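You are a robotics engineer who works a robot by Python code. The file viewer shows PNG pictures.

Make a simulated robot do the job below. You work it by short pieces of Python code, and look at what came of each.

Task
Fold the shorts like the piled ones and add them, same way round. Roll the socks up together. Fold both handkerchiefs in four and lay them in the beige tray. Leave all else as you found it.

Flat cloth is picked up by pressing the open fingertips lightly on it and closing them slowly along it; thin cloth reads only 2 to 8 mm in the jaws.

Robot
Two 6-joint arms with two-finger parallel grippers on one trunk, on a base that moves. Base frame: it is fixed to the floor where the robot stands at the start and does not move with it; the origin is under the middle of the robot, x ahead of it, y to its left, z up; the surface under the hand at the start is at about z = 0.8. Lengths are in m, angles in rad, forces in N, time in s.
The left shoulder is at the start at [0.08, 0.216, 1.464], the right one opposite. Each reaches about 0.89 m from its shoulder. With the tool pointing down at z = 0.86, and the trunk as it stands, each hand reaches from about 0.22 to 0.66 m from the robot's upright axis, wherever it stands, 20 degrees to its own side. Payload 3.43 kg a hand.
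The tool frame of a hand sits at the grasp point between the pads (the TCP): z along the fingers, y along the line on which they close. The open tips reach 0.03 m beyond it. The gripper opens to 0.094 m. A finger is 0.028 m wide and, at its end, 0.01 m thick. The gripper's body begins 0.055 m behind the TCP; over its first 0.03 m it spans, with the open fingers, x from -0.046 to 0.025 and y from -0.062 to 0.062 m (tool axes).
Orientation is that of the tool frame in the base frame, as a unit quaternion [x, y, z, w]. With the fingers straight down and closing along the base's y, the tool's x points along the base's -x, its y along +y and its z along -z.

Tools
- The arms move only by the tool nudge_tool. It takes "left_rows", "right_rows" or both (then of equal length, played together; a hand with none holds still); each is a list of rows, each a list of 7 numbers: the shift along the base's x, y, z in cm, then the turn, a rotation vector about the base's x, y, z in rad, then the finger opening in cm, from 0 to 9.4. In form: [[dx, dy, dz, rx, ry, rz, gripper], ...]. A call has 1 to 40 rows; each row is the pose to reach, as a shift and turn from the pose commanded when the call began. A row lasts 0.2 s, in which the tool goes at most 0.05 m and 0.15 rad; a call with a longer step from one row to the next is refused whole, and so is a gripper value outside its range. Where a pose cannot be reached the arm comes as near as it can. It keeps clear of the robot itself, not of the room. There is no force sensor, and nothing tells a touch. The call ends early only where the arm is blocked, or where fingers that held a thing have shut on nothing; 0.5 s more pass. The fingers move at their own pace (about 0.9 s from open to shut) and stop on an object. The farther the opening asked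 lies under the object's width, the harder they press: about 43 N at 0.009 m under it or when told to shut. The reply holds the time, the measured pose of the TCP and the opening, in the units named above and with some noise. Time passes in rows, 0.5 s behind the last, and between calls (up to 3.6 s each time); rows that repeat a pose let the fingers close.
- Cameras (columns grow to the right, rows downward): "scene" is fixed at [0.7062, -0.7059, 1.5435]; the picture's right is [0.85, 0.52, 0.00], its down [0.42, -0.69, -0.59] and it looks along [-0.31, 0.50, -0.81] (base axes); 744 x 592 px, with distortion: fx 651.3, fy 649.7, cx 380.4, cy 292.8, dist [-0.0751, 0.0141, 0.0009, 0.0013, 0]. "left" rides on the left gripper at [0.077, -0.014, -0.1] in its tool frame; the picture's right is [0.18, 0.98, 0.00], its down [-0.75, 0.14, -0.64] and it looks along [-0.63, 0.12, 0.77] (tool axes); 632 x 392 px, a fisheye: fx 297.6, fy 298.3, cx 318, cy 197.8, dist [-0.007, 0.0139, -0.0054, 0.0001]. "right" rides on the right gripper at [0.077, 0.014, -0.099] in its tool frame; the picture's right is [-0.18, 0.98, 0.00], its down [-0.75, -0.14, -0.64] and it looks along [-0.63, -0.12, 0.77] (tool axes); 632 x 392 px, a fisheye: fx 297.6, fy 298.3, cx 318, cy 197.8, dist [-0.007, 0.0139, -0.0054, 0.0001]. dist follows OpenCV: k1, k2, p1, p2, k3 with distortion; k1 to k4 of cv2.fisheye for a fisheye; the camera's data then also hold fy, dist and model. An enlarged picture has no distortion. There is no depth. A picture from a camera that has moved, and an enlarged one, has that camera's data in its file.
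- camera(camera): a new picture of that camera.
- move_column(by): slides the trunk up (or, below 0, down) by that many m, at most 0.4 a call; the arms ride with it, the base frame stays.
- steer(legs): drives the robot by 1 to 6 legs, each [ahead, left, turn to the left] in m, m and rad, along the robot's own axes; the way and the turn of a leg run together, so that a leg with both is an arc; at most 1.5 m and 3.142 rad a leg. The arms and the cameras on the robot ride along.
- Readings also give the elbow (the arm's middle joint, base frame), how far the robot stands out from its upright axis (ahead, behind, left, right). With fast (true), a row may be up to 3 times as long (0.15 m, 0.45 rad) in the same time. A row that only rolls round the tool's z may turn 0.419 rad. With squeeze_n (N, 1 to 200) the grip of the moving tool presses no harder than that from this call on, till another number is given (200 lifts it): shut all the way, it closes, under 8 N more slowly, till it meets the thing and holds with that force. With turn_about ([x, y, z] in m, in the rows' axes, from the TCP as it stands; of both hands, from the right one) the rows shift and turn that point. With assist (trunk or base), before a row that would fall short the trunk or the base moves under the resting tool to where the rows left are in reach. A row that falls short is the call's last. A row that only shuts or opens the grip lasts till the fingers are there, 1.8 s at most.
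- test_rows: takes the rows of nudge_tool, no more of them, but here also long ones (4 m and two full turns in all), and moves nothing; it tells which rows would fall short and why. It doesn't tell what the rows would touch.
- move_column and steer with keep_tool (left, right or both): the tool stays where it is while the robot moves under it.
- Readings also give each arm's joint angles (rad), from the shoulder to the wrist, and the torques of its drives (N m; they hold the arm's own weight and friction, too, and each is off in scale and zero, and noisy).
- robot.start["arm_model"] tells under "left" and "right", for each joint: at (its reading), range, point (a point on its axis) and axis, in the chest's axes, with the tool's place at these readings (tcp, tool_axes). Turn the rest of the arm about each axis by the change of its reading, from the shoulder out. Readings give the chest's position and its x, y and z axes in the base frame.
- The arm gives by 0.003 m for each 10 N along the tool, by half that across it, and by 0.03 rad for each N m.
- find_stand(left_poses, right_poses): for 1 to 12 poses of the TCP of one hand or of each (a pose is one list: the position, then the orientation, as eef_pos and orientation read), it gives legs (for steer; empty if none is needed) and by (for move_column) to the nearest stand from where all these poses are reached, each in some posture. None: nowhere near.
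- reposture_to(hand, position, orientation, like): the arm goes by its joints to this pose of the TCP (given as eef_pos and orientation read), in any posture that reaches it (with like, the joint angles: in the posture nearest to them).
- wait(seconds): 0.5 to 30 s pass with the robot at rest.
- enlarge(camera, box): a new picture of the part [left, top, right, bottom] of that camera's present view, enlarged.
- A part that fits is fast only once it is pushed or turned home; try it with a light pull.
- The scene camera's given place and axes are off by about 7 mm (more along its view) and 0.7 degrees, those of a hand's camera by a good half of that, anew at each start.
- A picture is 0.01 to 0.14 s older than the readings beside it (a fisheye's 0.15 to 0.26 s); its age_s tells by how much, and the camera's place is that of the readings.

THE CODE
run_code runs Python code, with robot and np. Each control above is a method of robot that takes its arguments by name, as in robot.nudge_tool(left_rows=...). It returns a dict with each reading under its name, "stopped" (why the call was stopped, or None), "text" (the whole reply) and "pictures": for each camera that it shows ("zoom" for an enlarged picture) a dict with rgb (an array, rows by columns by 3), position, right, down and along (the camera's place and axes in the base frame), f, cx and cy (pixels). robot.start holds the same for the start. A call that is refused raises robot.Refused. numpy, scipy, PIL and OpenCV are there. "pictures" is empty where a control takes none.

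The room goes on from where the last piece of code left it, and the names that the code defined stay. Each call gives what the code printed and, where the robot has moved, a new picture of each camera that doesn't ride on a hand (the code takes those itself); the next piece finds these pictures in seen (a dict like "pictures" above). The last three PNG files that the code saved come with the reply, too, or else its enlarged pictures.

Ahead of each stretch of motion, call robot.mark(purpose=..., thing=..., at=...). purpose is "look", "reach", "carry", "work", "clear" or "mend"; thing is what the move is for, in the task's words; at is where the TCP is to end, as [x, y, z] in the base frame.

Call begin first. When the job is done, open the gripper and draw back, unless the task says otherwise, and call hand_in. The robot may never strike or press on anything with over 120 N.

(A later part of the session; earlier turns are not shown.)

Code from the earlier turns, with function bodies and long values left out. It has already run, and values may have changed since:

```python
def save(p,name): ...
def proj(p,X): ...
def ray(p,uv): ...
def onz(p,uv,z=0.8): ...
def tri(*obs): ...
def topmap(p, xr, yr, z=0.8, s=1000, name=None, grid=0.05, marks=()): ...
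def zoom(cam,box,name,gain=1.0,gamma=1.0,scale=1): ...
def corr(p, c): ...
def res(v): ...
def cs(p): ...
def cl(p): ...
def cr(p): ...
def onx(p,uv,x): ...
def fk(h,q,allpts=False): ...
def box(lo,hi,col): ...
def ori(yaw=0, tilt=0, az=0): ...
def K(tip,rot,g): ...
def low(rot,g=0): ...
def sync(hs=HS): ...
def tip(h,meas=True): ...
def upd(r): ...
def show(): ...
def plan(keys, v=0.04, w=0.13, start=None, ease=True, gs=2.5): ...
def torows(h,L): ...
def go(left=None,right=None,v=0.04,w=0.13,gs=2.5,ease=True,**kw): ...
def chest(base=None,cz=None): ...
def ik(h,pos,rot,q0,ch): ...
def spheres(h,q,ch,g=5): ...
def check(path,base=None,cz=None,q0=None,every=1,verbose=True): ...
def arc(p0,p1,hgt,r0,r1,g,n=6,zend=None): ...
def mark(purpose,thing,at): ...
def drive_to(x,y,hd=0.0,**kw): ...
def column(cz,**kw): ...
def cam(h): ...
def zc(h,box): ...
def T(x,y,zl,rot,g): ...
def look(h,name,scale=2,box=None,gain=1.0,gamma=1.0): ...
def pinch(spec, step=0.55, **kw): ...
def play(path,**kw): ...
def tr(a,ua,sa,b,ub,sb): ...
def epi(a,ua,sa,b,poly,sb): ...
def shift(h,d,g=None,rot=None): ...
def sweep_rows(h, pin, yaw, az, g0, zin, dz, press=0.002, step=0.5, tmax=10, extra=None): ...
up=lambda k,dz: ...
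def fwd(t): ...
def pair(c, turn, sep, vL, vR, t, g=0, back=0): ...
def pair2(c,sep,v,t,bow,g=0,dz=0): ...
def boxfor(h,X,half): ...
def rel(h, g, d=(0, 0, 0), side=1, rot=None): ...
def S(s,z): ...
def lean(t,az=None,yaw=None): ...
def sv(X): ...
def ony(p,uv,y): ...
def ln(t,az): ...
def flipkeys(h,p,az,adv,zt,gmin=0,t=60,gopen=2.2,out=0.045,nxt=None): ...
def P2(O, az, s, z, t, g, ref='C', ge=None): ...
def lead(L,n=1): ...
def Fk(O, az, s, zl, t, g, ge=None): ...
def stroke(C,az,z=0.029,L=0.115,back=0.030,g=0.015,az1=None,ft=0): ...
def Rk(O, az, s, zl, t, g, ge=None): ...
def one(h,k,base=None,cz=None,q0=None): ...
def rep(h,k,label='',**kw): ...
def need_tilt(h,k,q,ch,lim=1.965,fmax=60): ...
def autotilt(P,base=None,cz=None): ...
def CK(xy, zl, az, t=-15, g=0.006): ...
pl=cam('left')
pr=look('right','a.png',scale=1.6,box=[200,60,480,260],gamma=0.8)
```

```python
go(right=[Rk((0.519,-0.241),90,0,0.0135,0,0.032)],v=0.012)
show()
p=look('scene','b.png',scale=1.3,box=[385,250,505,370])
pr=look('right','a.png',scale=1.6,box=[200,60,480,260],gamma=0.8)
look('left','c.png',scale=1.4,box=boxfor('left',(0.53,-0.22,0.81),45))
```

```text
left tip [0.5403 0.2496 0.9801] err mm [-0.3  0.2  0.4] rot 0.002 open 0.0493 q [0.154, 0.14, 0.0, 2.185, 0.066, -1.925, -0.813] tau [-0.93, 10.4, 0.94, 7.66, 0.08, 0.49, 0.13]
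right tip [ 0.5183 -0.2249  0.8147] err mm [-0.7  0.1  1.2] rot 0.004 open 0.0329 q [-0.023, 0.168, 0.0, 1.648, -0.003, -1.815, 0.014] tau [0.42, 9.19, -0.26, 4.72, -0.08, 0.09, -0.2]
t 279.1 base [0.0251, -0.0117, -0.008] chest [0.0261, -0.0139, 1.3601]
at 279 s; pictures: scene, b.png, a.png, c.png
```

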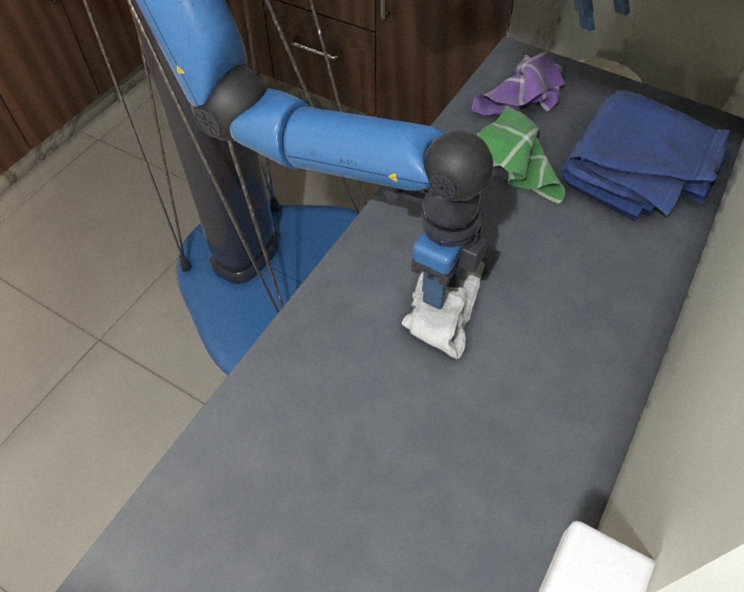

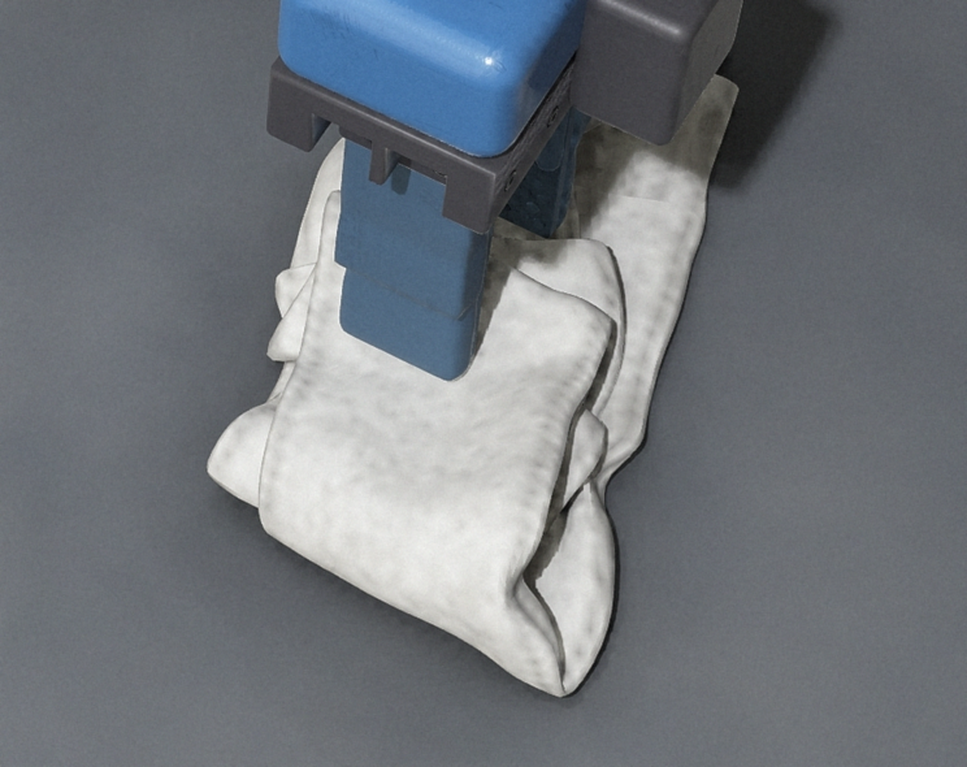

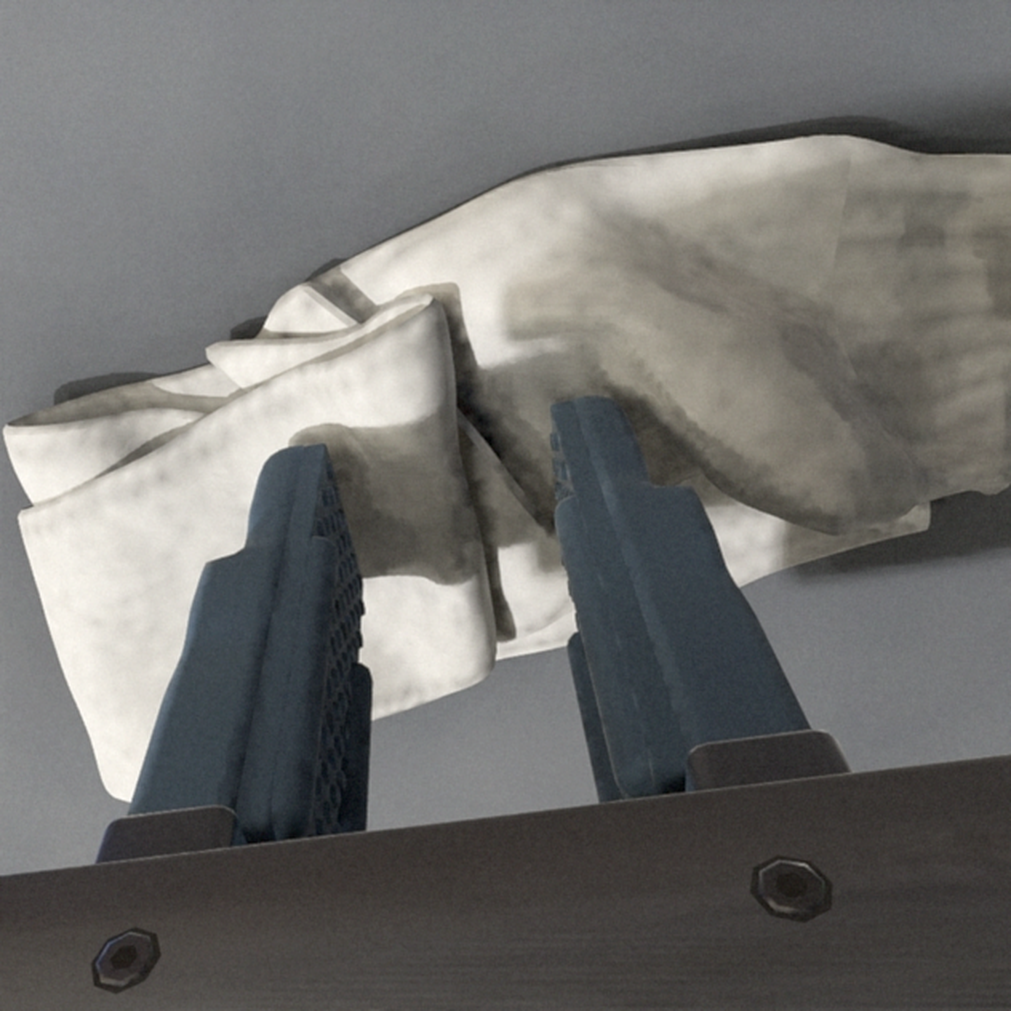

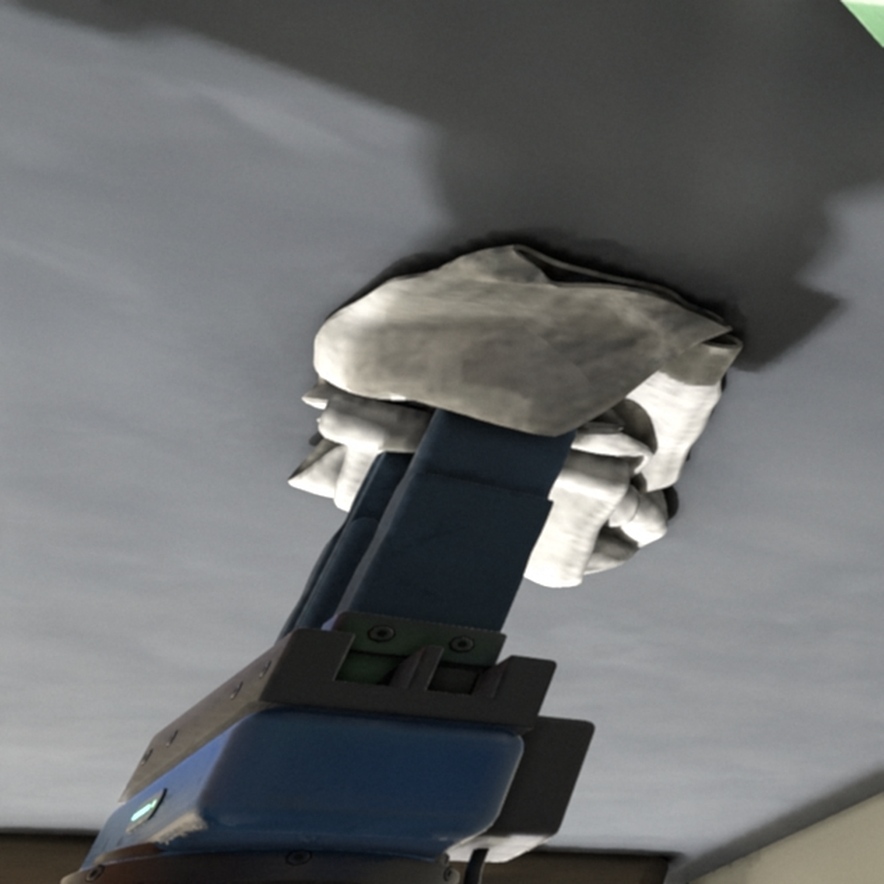

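```python
ps=zc('scene',[385,250,505,370]); pr=zc('right',[200,60,480,260]); pl=zc('left',boxfor('left',(0.53,-0.22,0.81),45))
print('fold outer s-r',tr(ps,(612,322),1.3,pr,(493,672),1.6))
print('fold outer s-l',tr(ps,(612,322),1.3,pl,(628,490),1.4))
print('pleat outer s-l',tr(ps,(605,242),1.3,pl,(648,455),1.4))
print('fold inner s-r',tr(ps,(335,195),1.3,pr,(433,300),1.6))
print('toe s-r',tr(ps,(268,357),1.3,pr,(208,350),1.6))
print('rear inner s-r',tr(ps,(208,467),1.3,pr,(6,428),1.6))
print('rear outer sock s-r',tr(ps,(262,520),1.3,pr,(20,514),1.6))
look('left','c.png',scale=1.6,box=[50,185,100,235],gamma=0.8)
look('right','a.png',scale=1.6,box=[290,110,390,230],gamma=0.6)
```

```text
fold outer s-r (array([ 0.5523, -0.2152,  0.8179]), np.float64(0.0005))
fold outer s-l (array([ 0.554 , -0.2169,  0.8215]), np.float64(0.0008))
pleat outer s-l (array([ 0.5463, -0.196 ,  0.8187]), np.float64(0.0045))
fold inner s-r (array([ 0.4843, -0.2148,  0.8156]), np.float64(0.0008))
toe s-r (array([ 0.4894, -0.2519,  0.8034]), np.float64(0.0004))
rear inner s-r (array([ 0.4939, -0.2863,  0.8091]), np.float64(0.0005))
rear outer sock s-r (array([ 0.5098, -0.2917,  0.8084]), np.float64(0.0007))
at 279 s; pictures: c.png, a.png
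```

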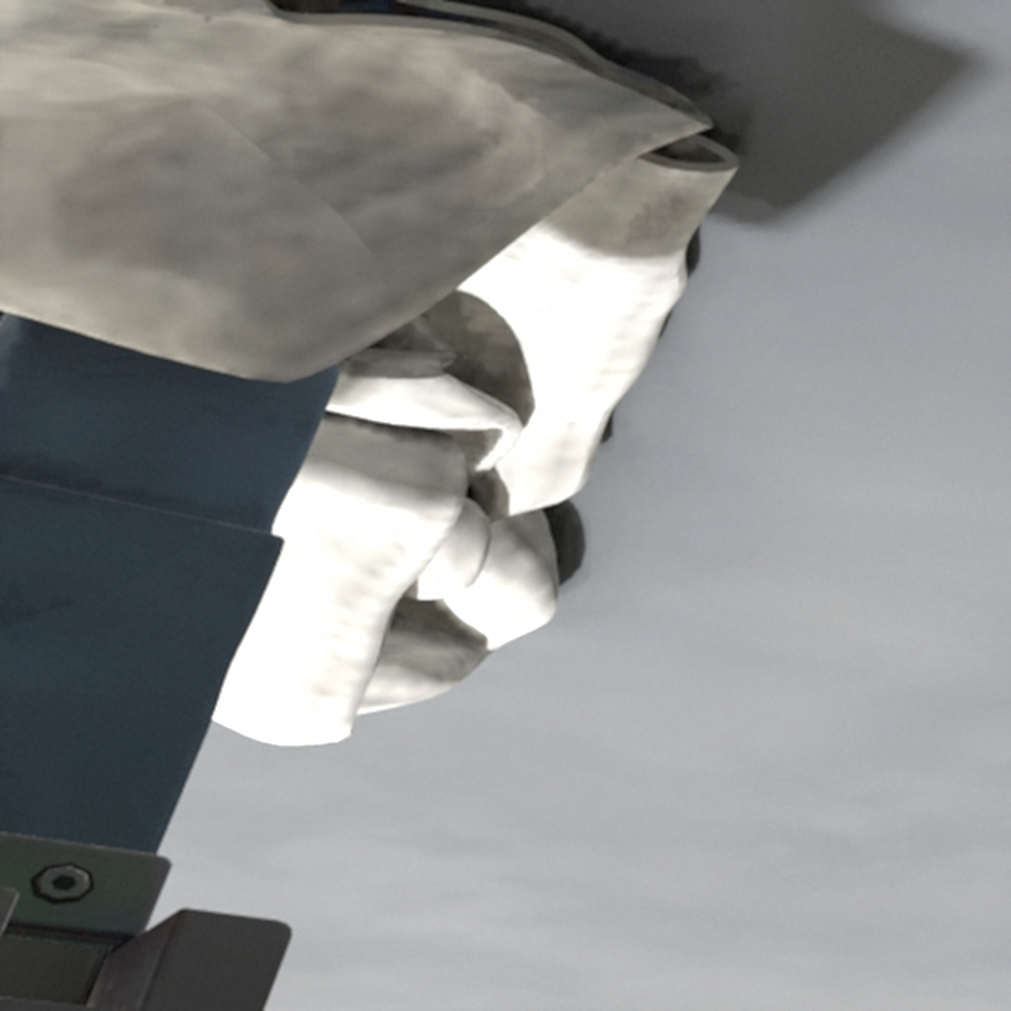

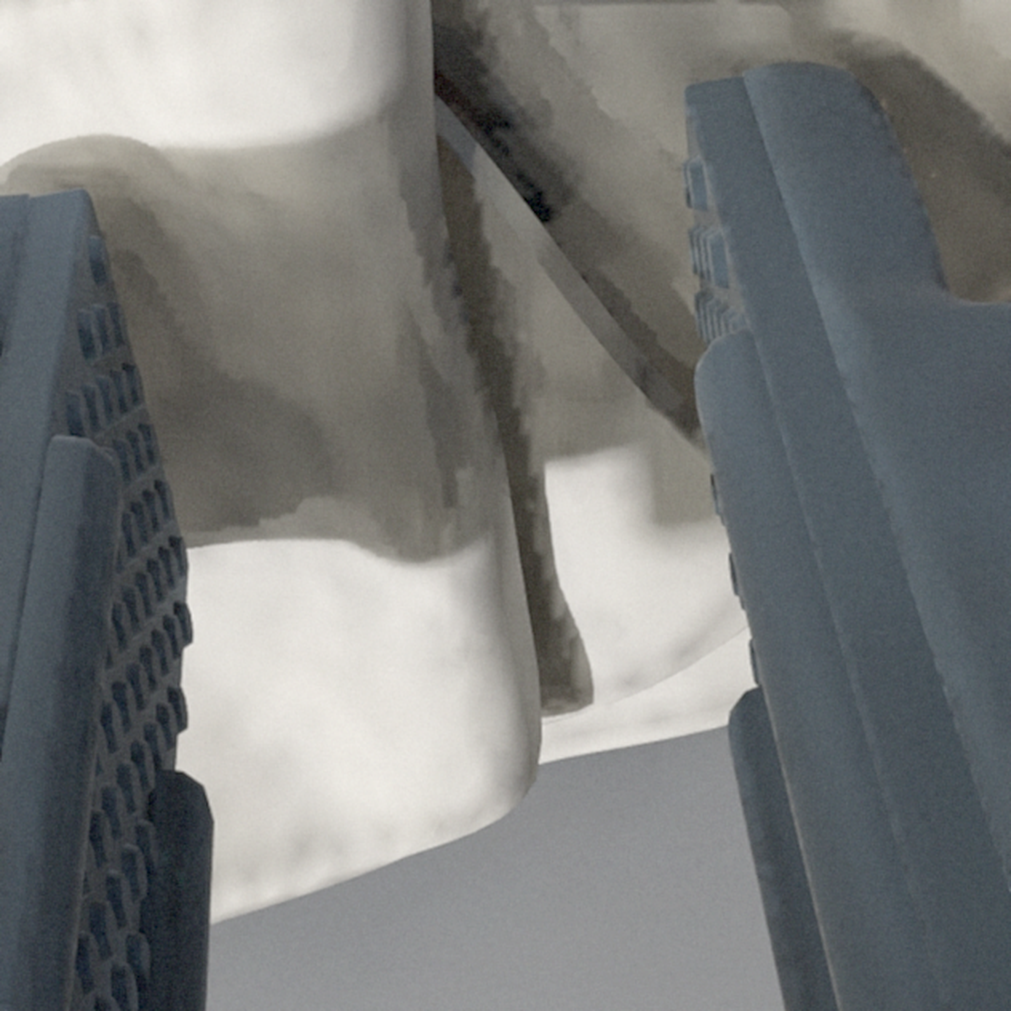

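```python
O1=(0.519,-0.241)
L=[Rk(O1,90,0,0.0112,0,0.032)]+[Rk(O1,90,0,0.0112,0,g) for g in (0.0275,0.023,0.0185,0.014)]+[Rk(O1,90,0,0.0112,0,0.0,ge=0.008)]*2
play({'right':L})
show()
p=look('scene','b.png',scale=1.3,box=[385,250,505,370])
pr=look('right','a.png',scale=1.6,box=[200,60,480,260],gamma=0.8)
look('left','c.png',scale=1.4,box=boxfor('left',(0.53,-0.22,0.81),45))
```

```text
left tip [0.5402 0.2497 0.9801] err mm [-0.4  0.3  0.4] rot 0.002 open 0.0493 q [0.154, 0.14, 0.0, 2.185, 0.066, -1.925, -0.813] tau [-0.96, 10.34, 1.05, 7.74, 0.08, 0.52, 0.12]
right tip [ 0.5183 -0.2367  0.812 ] err mm [-0.7  0.3  0.8] rot 0.005 open 0.0054 q [0.005, 0.166, 0.0, 1.641, -0.003, -1.805, -0.017] tau [1.05, 8.57, -0.11, 4.49, -0.23, -0.06, -0.21]
t 281.3 base [0.0251, -0.0117, -0.008] chest [0.0259, -0.0138, 1.3601]
at 281 s; pictures: scene, b.png, a.png, c.png
```

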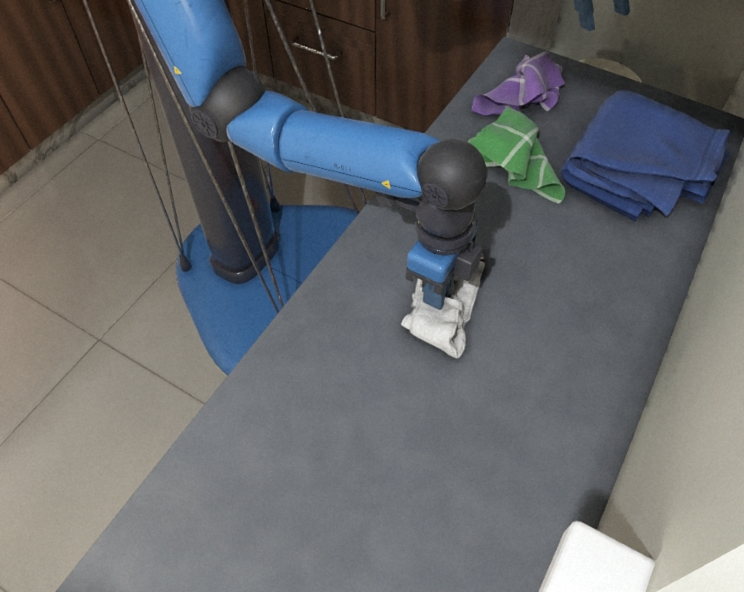

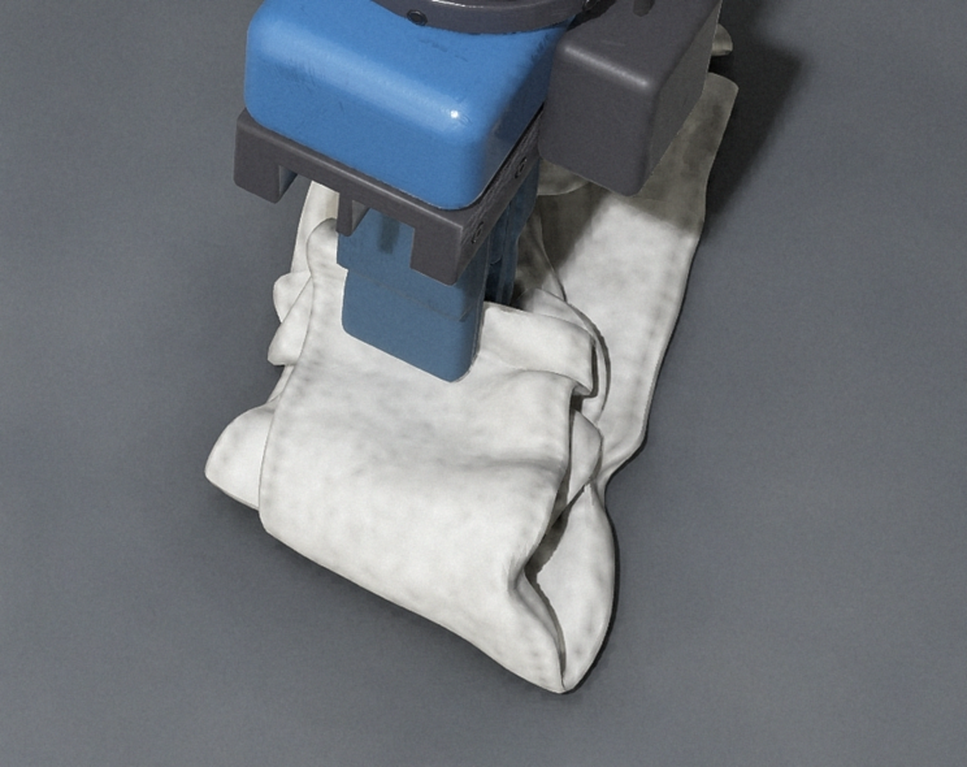

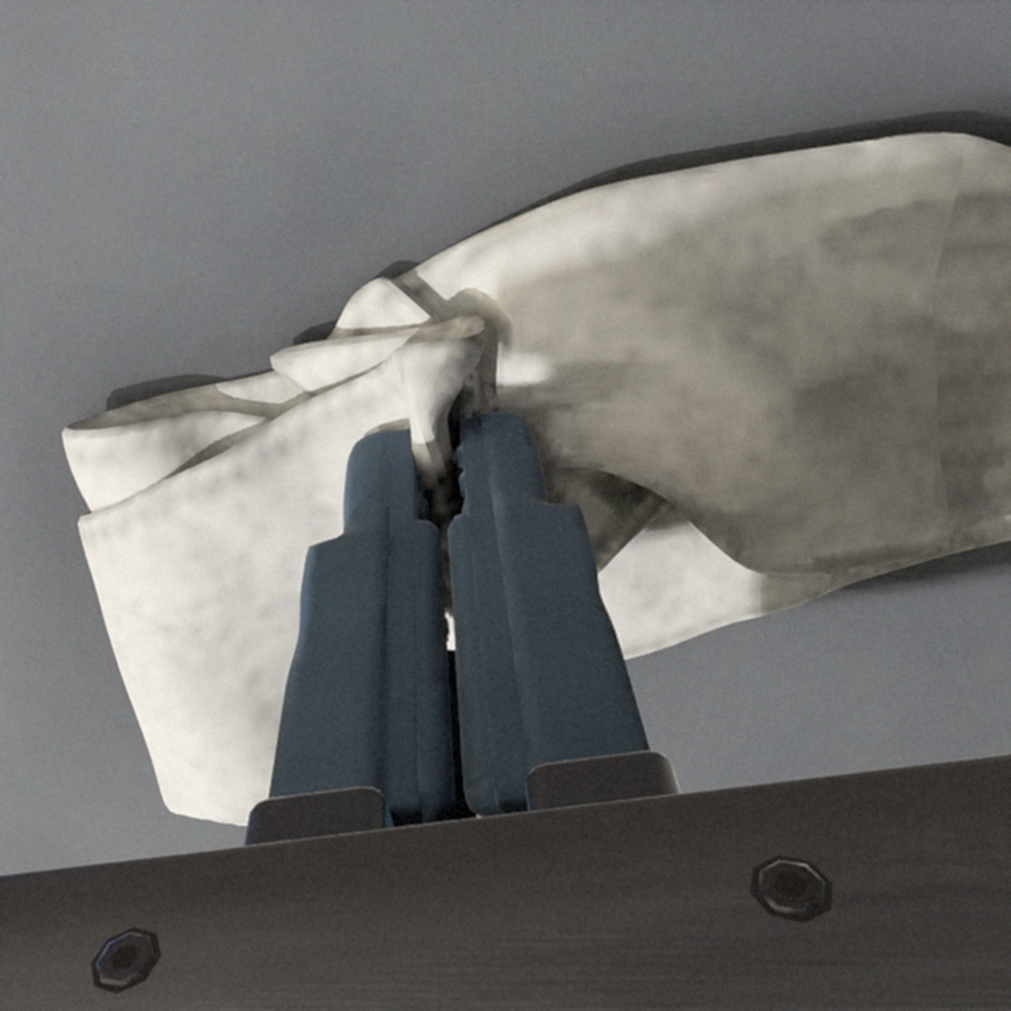

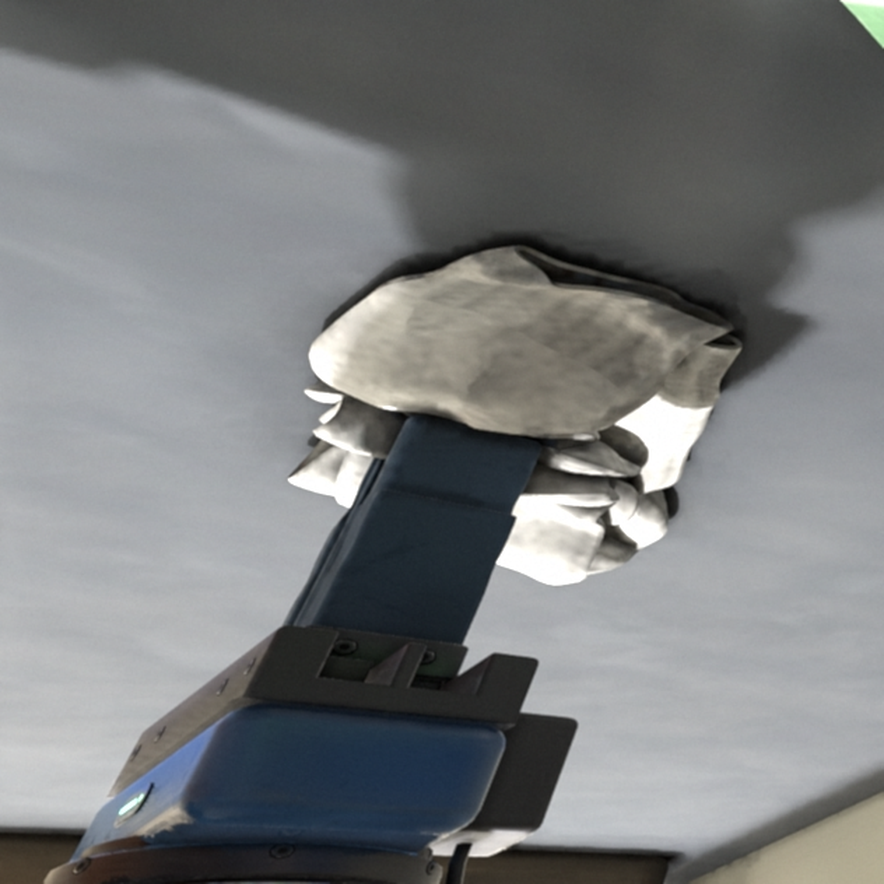

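```python
mark('mend','socks',(0.523,-0.28,0.848))
go(right=[K((0.519,-0.239,0.818),ln(3,90),0),K((0.521,-0.258,0.8195),ln(6,90),0)],v=0.009)
show()
p=look('scene','b.png',scale=1.3,box=[385,250,505,370])
pr=look('right','a.png',scale=1.6,box=[200,60,480,260],gamma=0.8)
look('left','c.png',scale=1.4,box=boxfor('left',(0.53,-0.22,0.81),45))
```

```text
left tip [0.5404 0.2495 0.9801] err mm [-0.2  0.1  0.4] rot 0.002 open 0.0493 q [0.154, 0.14, 0.0, 2.185, 0.066, -1.925, -0.813] tau [-1.01, 10.55, 1.19, 7.58, 0.06, 0.49, 0.14]
right tip [ 0.5198 -0.2587  0.8202] err mm [-1.2 -0.7  0.7] rot 0.005 open 0.0053 q [0.0, 0.175, 0.0, 1.651, -0.108, -1.826, -0.04] tau [0.43, 9.87, -0.19, 4.87, -0.34, -0.01, -0.19]
t 282.5 base [0.0251, -0.0117, -0.008] chest [0.0261, -0.014, 1.3601]
at 283 s; pictures: scene, b.png, a.png, c.png
```

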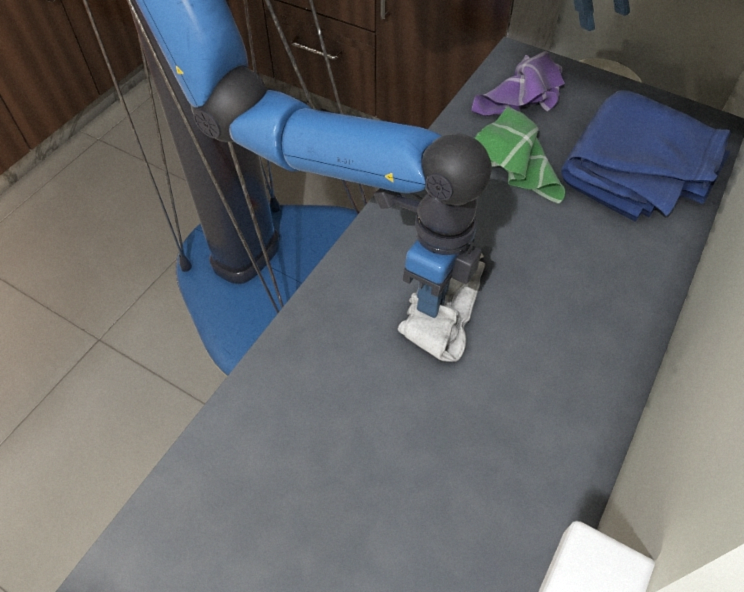

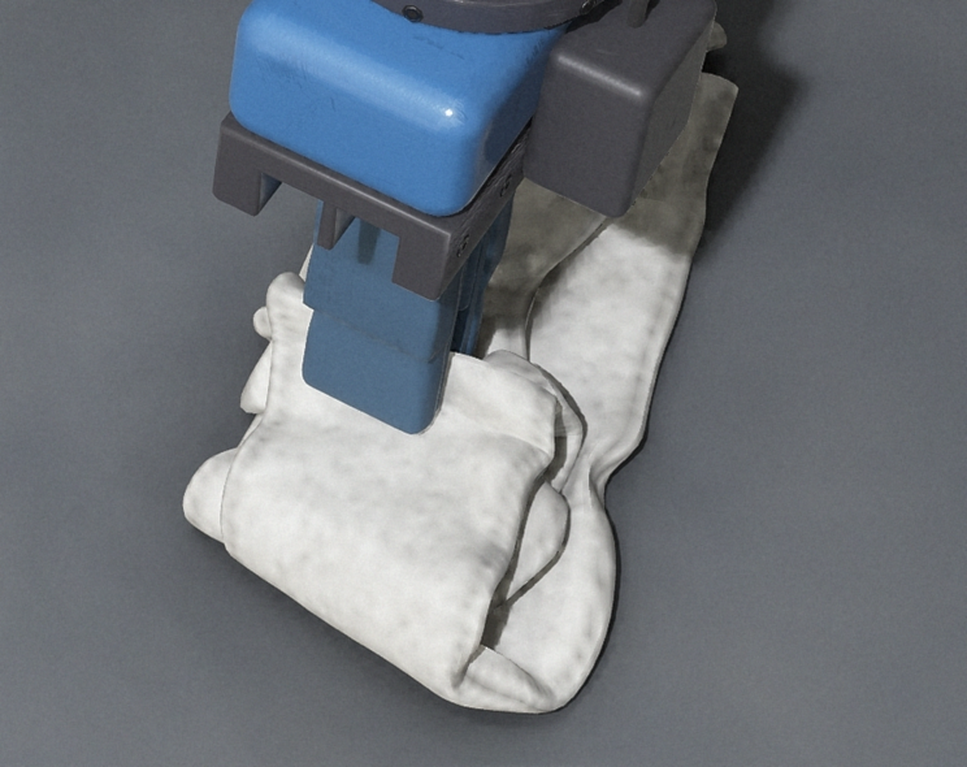

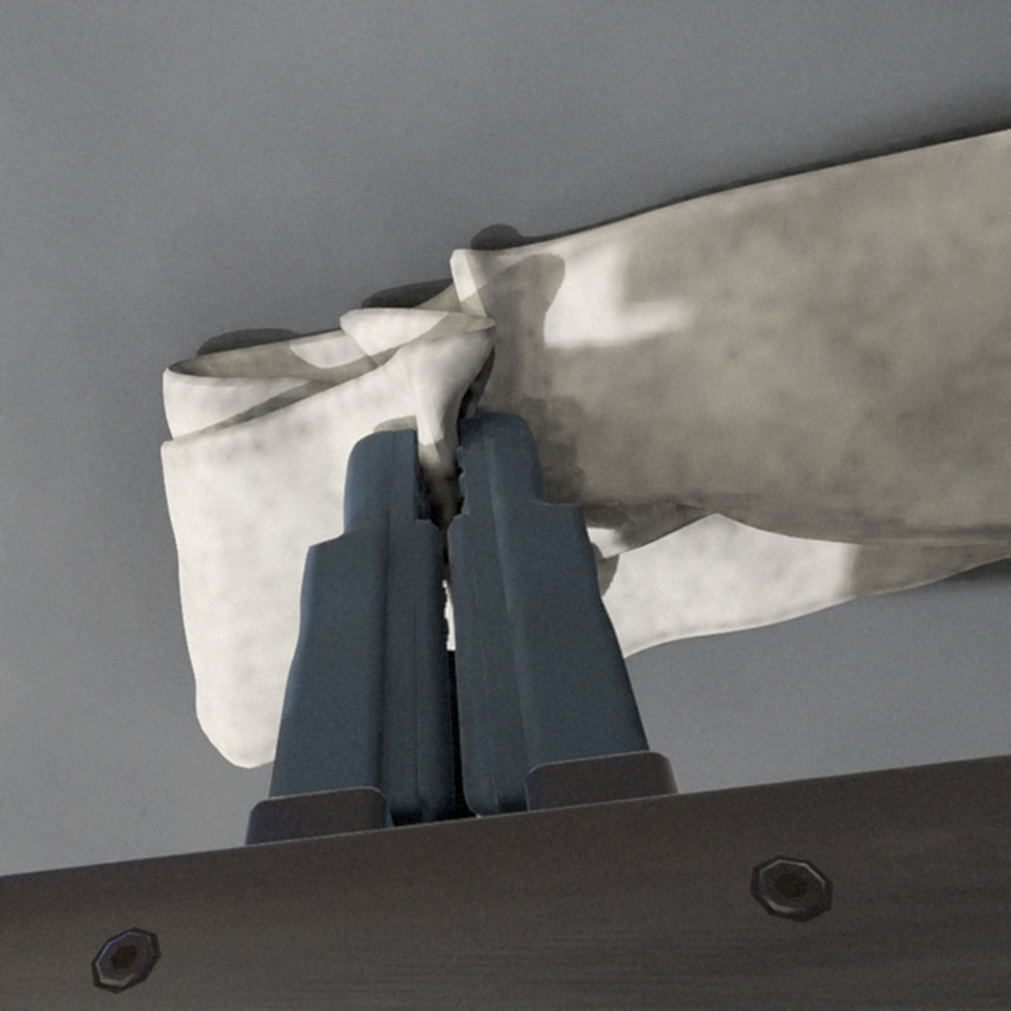

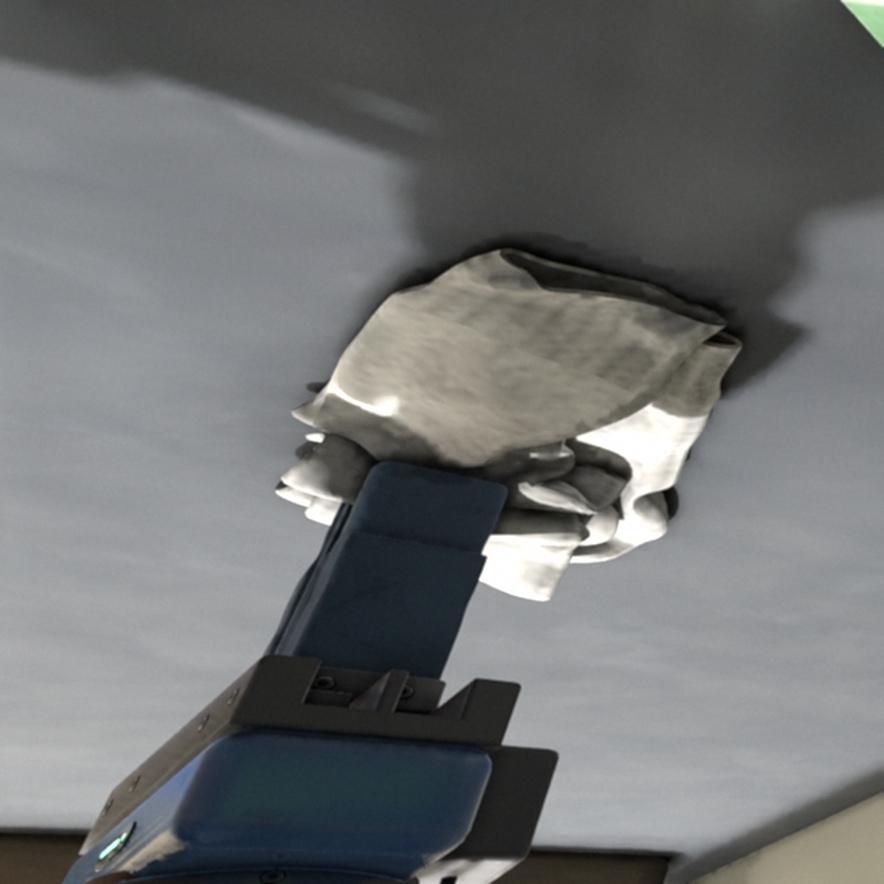

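```python
O1=(0.522,-0.2745)
P=plan({'right':[K((0.522,-0.271,0.818),ln(4,90),0),Rk(O1,90,0,0.0125,0,0,ge=0.0054)]},v=0.009)
L=[Rk(O1,90,0,0.0125,0,g) for g in (0.011,0.017,0.023,0.028)]
Q=plan({'right':[Rk(O1,90,0,0.040,0,0.028),Fk((0.529,-0.288),87,0,0.048,-14,0.036)]},v=[0.014,0.02],start={'right':L[-1]})
play({'right':lead(P['right']+L+[L[-1]])+Q['right']})
show()
p=look('scene','b.png',scale=1.3,box=[375,250,505,380])
pr=look('right','a.png',scale=1.6,box=[220,60,530,260],gamma=0.8)
topmap(pr,(0.42,0.62),(-0.36,-0.08),z=0.818,s=3500,name='c.png',grid=0.02,marks=[tip('right')])
```

```text
left tip [0.5403 0.2495 0.9801] err mm [-0.3  0.1  0.4] rot 0.002 open 0.0493 q [0.154, 0.14, 0.0, 2.185, 0.066, -1.925, -0.813] tau [-0.65, 10.64, 0.85, 7.41, 0.02, 0.48, 0.16]
right tip [ 0.5268 -0.306   0.8433] err mm [-1.3 -0.5 -0.4] rot 0.004 open 0.0358 q [0.295, 0.248, 0.0, 1.609, 0.246, -1.908, -0.175] tau [0.57, 11.57, -0.1, 4.52, 0.37, 0.02, -0.2]
t 285.7 base [0.0251, -0.0117, -0.008] chest [0.0261, -0.0141, 1.3601]
at 286 s; pictures: scene, b.png, a.png, c.png
```

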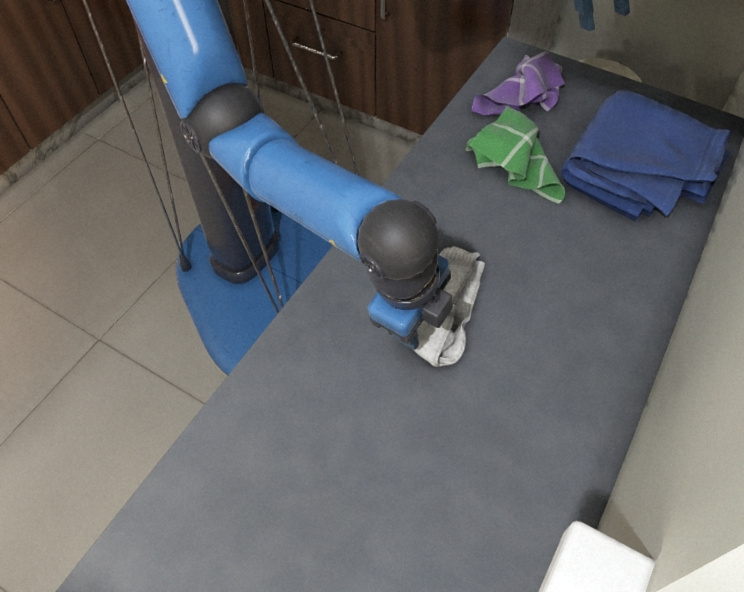

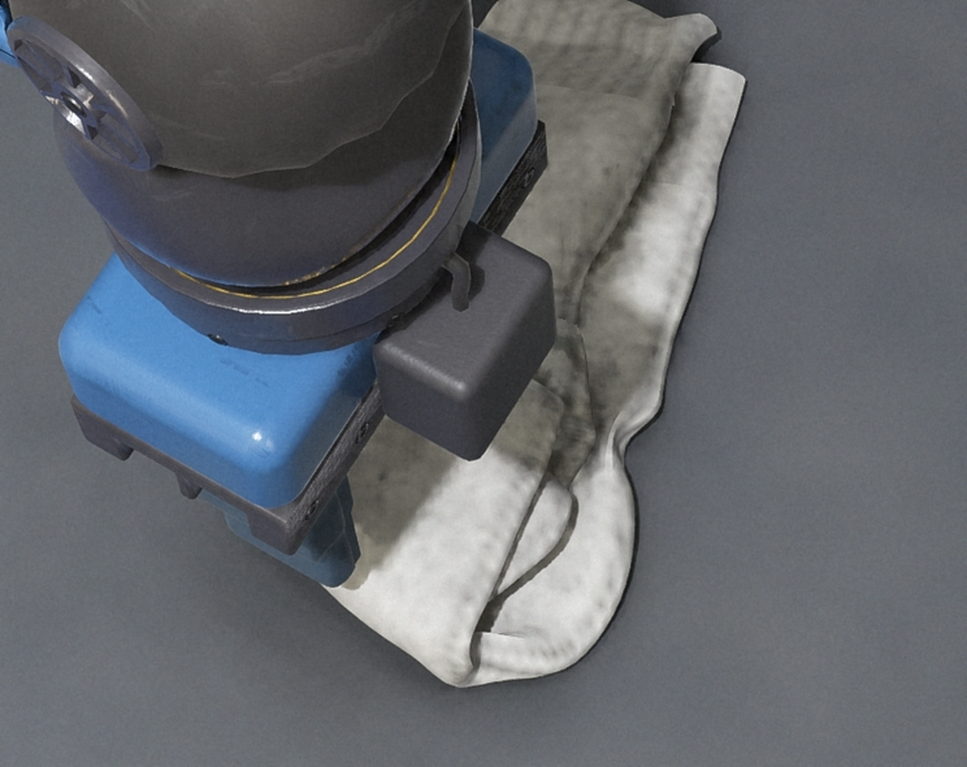

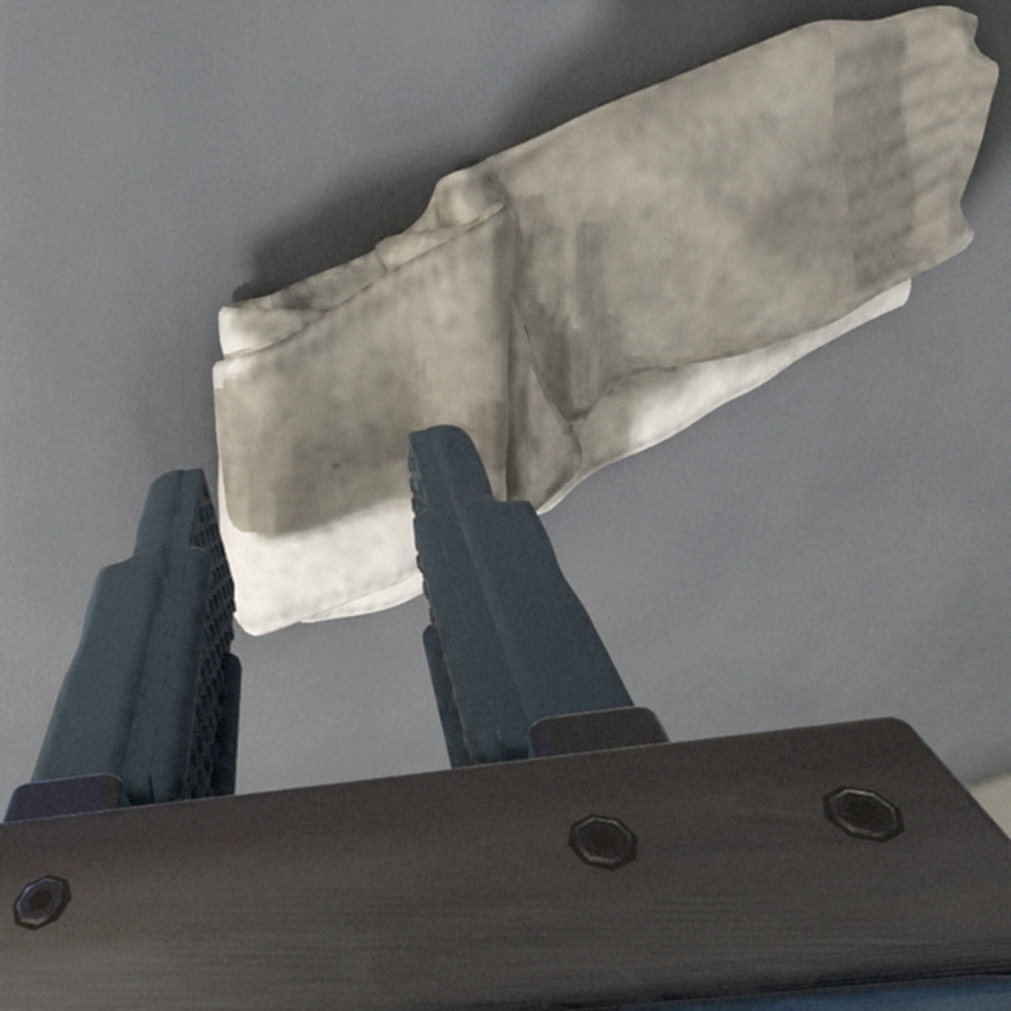

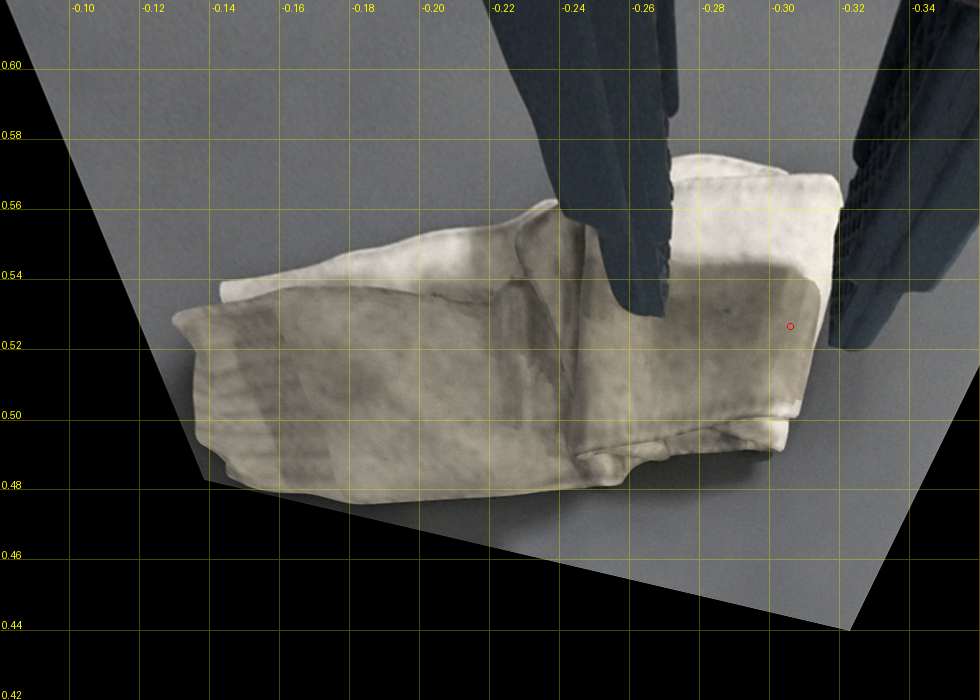

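```python
L=sweep_rows('right',(0.529,-0.297),-7,83,3.6,0.8105,0.009,press=0.0015,step=0.5,tmax=28)
mark('reach','socks',L[-1][0])
P=plan({'right':[up(L[0],0.02),L[0]]},v=[0.018,0.012])
play({'right':P['right']+[L[0]]+L[1:]})
show()
p=look('scene','b.png',scale=1.3,box=[375,250,505,380])
pr=look('right','a.png',scale=1.6,box=[240,60,520,260],gamma=0.8)
look('left','c.png',scale=1.4,box=boxfor('left',(0.53,-0.26,0.81),40))
```

```text
left tip [0.5403 0.2493 0.9802] err mm [-0.3 -0.1  0.5] rot 0.002 open 0.0493 q [0.154, 0.14, 0.0, 2.185, 0.066, -1.925, -0.813] tau [-0.82, 10.58, 1.15, 7.73, 0.01, 0.46, 0.14]
right tip [ 0.5278 -0.3012  0.8076] err mm [-0.9 -1.6  0. ] rot 0.002 open 0.0073 q [0.405, 0.258, 0.0, 1.415, 0.478, -1.799, -0.211] tau [-0.26, 9.94, -0.15, 4.12, 0.61, -0.42, -0.17]
t 288.1 base [0.0251, -0.0117, -0.008] chest [0.0261, -0.0144, 1.3601]
at 288 s; pictures: scene, b.png, a.png, c.png
```

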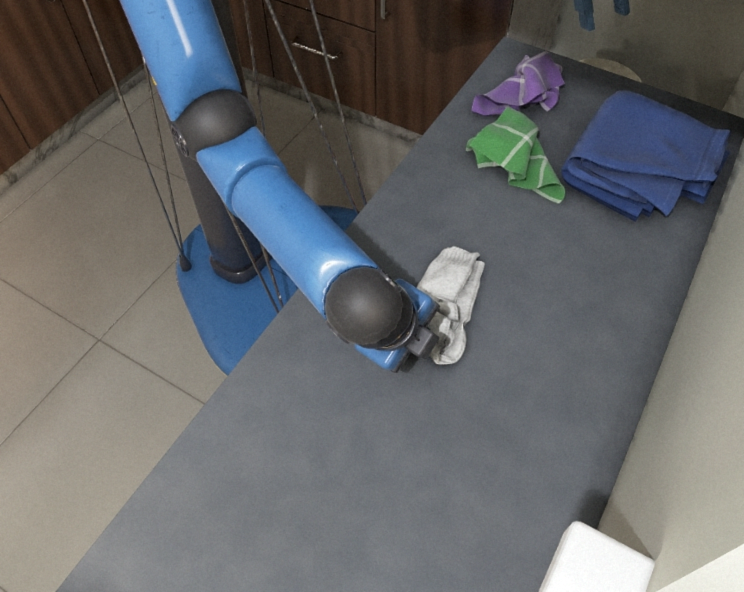

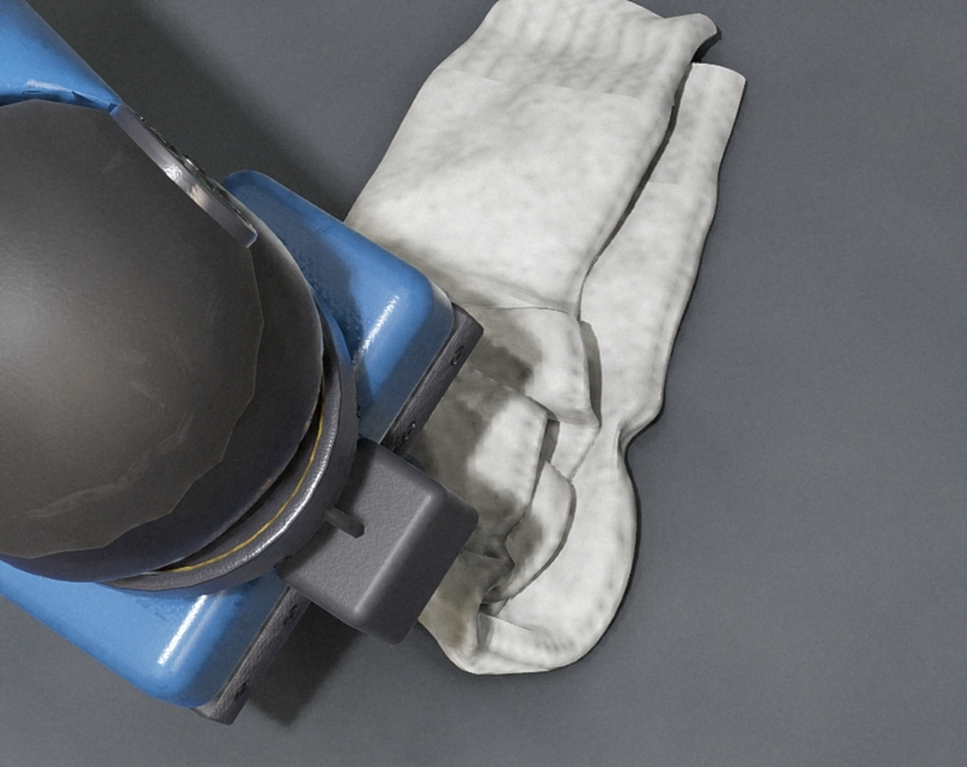

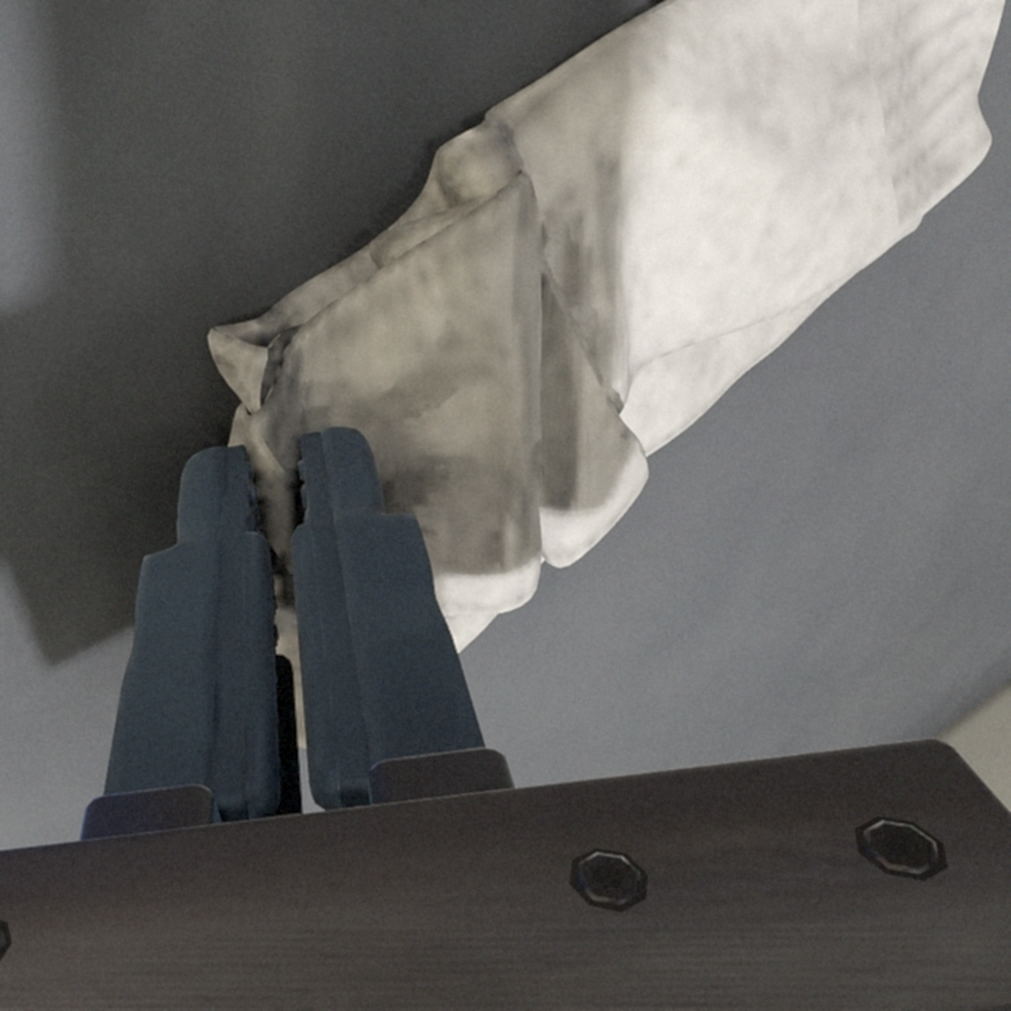

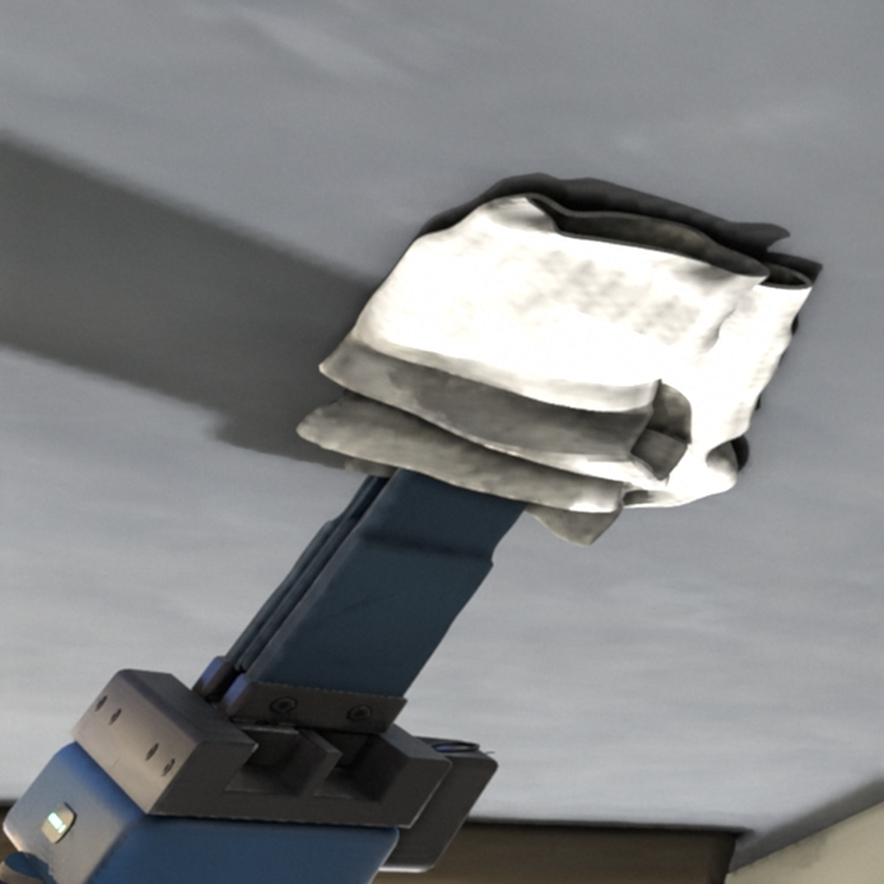

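```python
mark('work','socks',(0.527,-0.205,0.85))
go(right=[K((0.529,-0.294,0.820),ln(-20,84),0),K((0.530,-0.276,0.831),ln(-7,86),0),K((0.530,-0.254,0.835),ln(7,89),0)],v=0.012,w=0.11)
show()
p=look('scene','b.png',scale=1.3,box=[375,250,505,380])
pr=look('right','a.png',scale=1.6,box=[200,60,480,260],gamma=0.8)
look('left','c.png',scale=1.4,box=boxfor('left',(0.53,-0.26,0.81),40))
```

```text
left tip [0.5403 0.2496 0.9801] err mm [-0.3  0.2  0.4] rot 0.002 open 0.0493 q [0.154, 0.14, 0.0, 2.185, 0.066, -1.925, -0.813] tau [-0.9, 10.49, 1.15, 7.28, 0.1, 0.5, 0.13]
right tip [ 0.5293 -0.2541  0.8357] err mm [-0.7 -0.1  0.7] rot 0.009 open 0.007 q [-0.023, 0.204, 0.0, 1.66, -0.133, -1.859, -0.007] tau [0.46, 10.06, 0.0, 4.93, -0.1, 0.17, -0.21]
t 289.9 base [0.0251, -0.0117, -0.008] chest [0.0261, -0.0139, 1.3601]
at 290 s; pictures: scene, b.png, a.png, c.png
```

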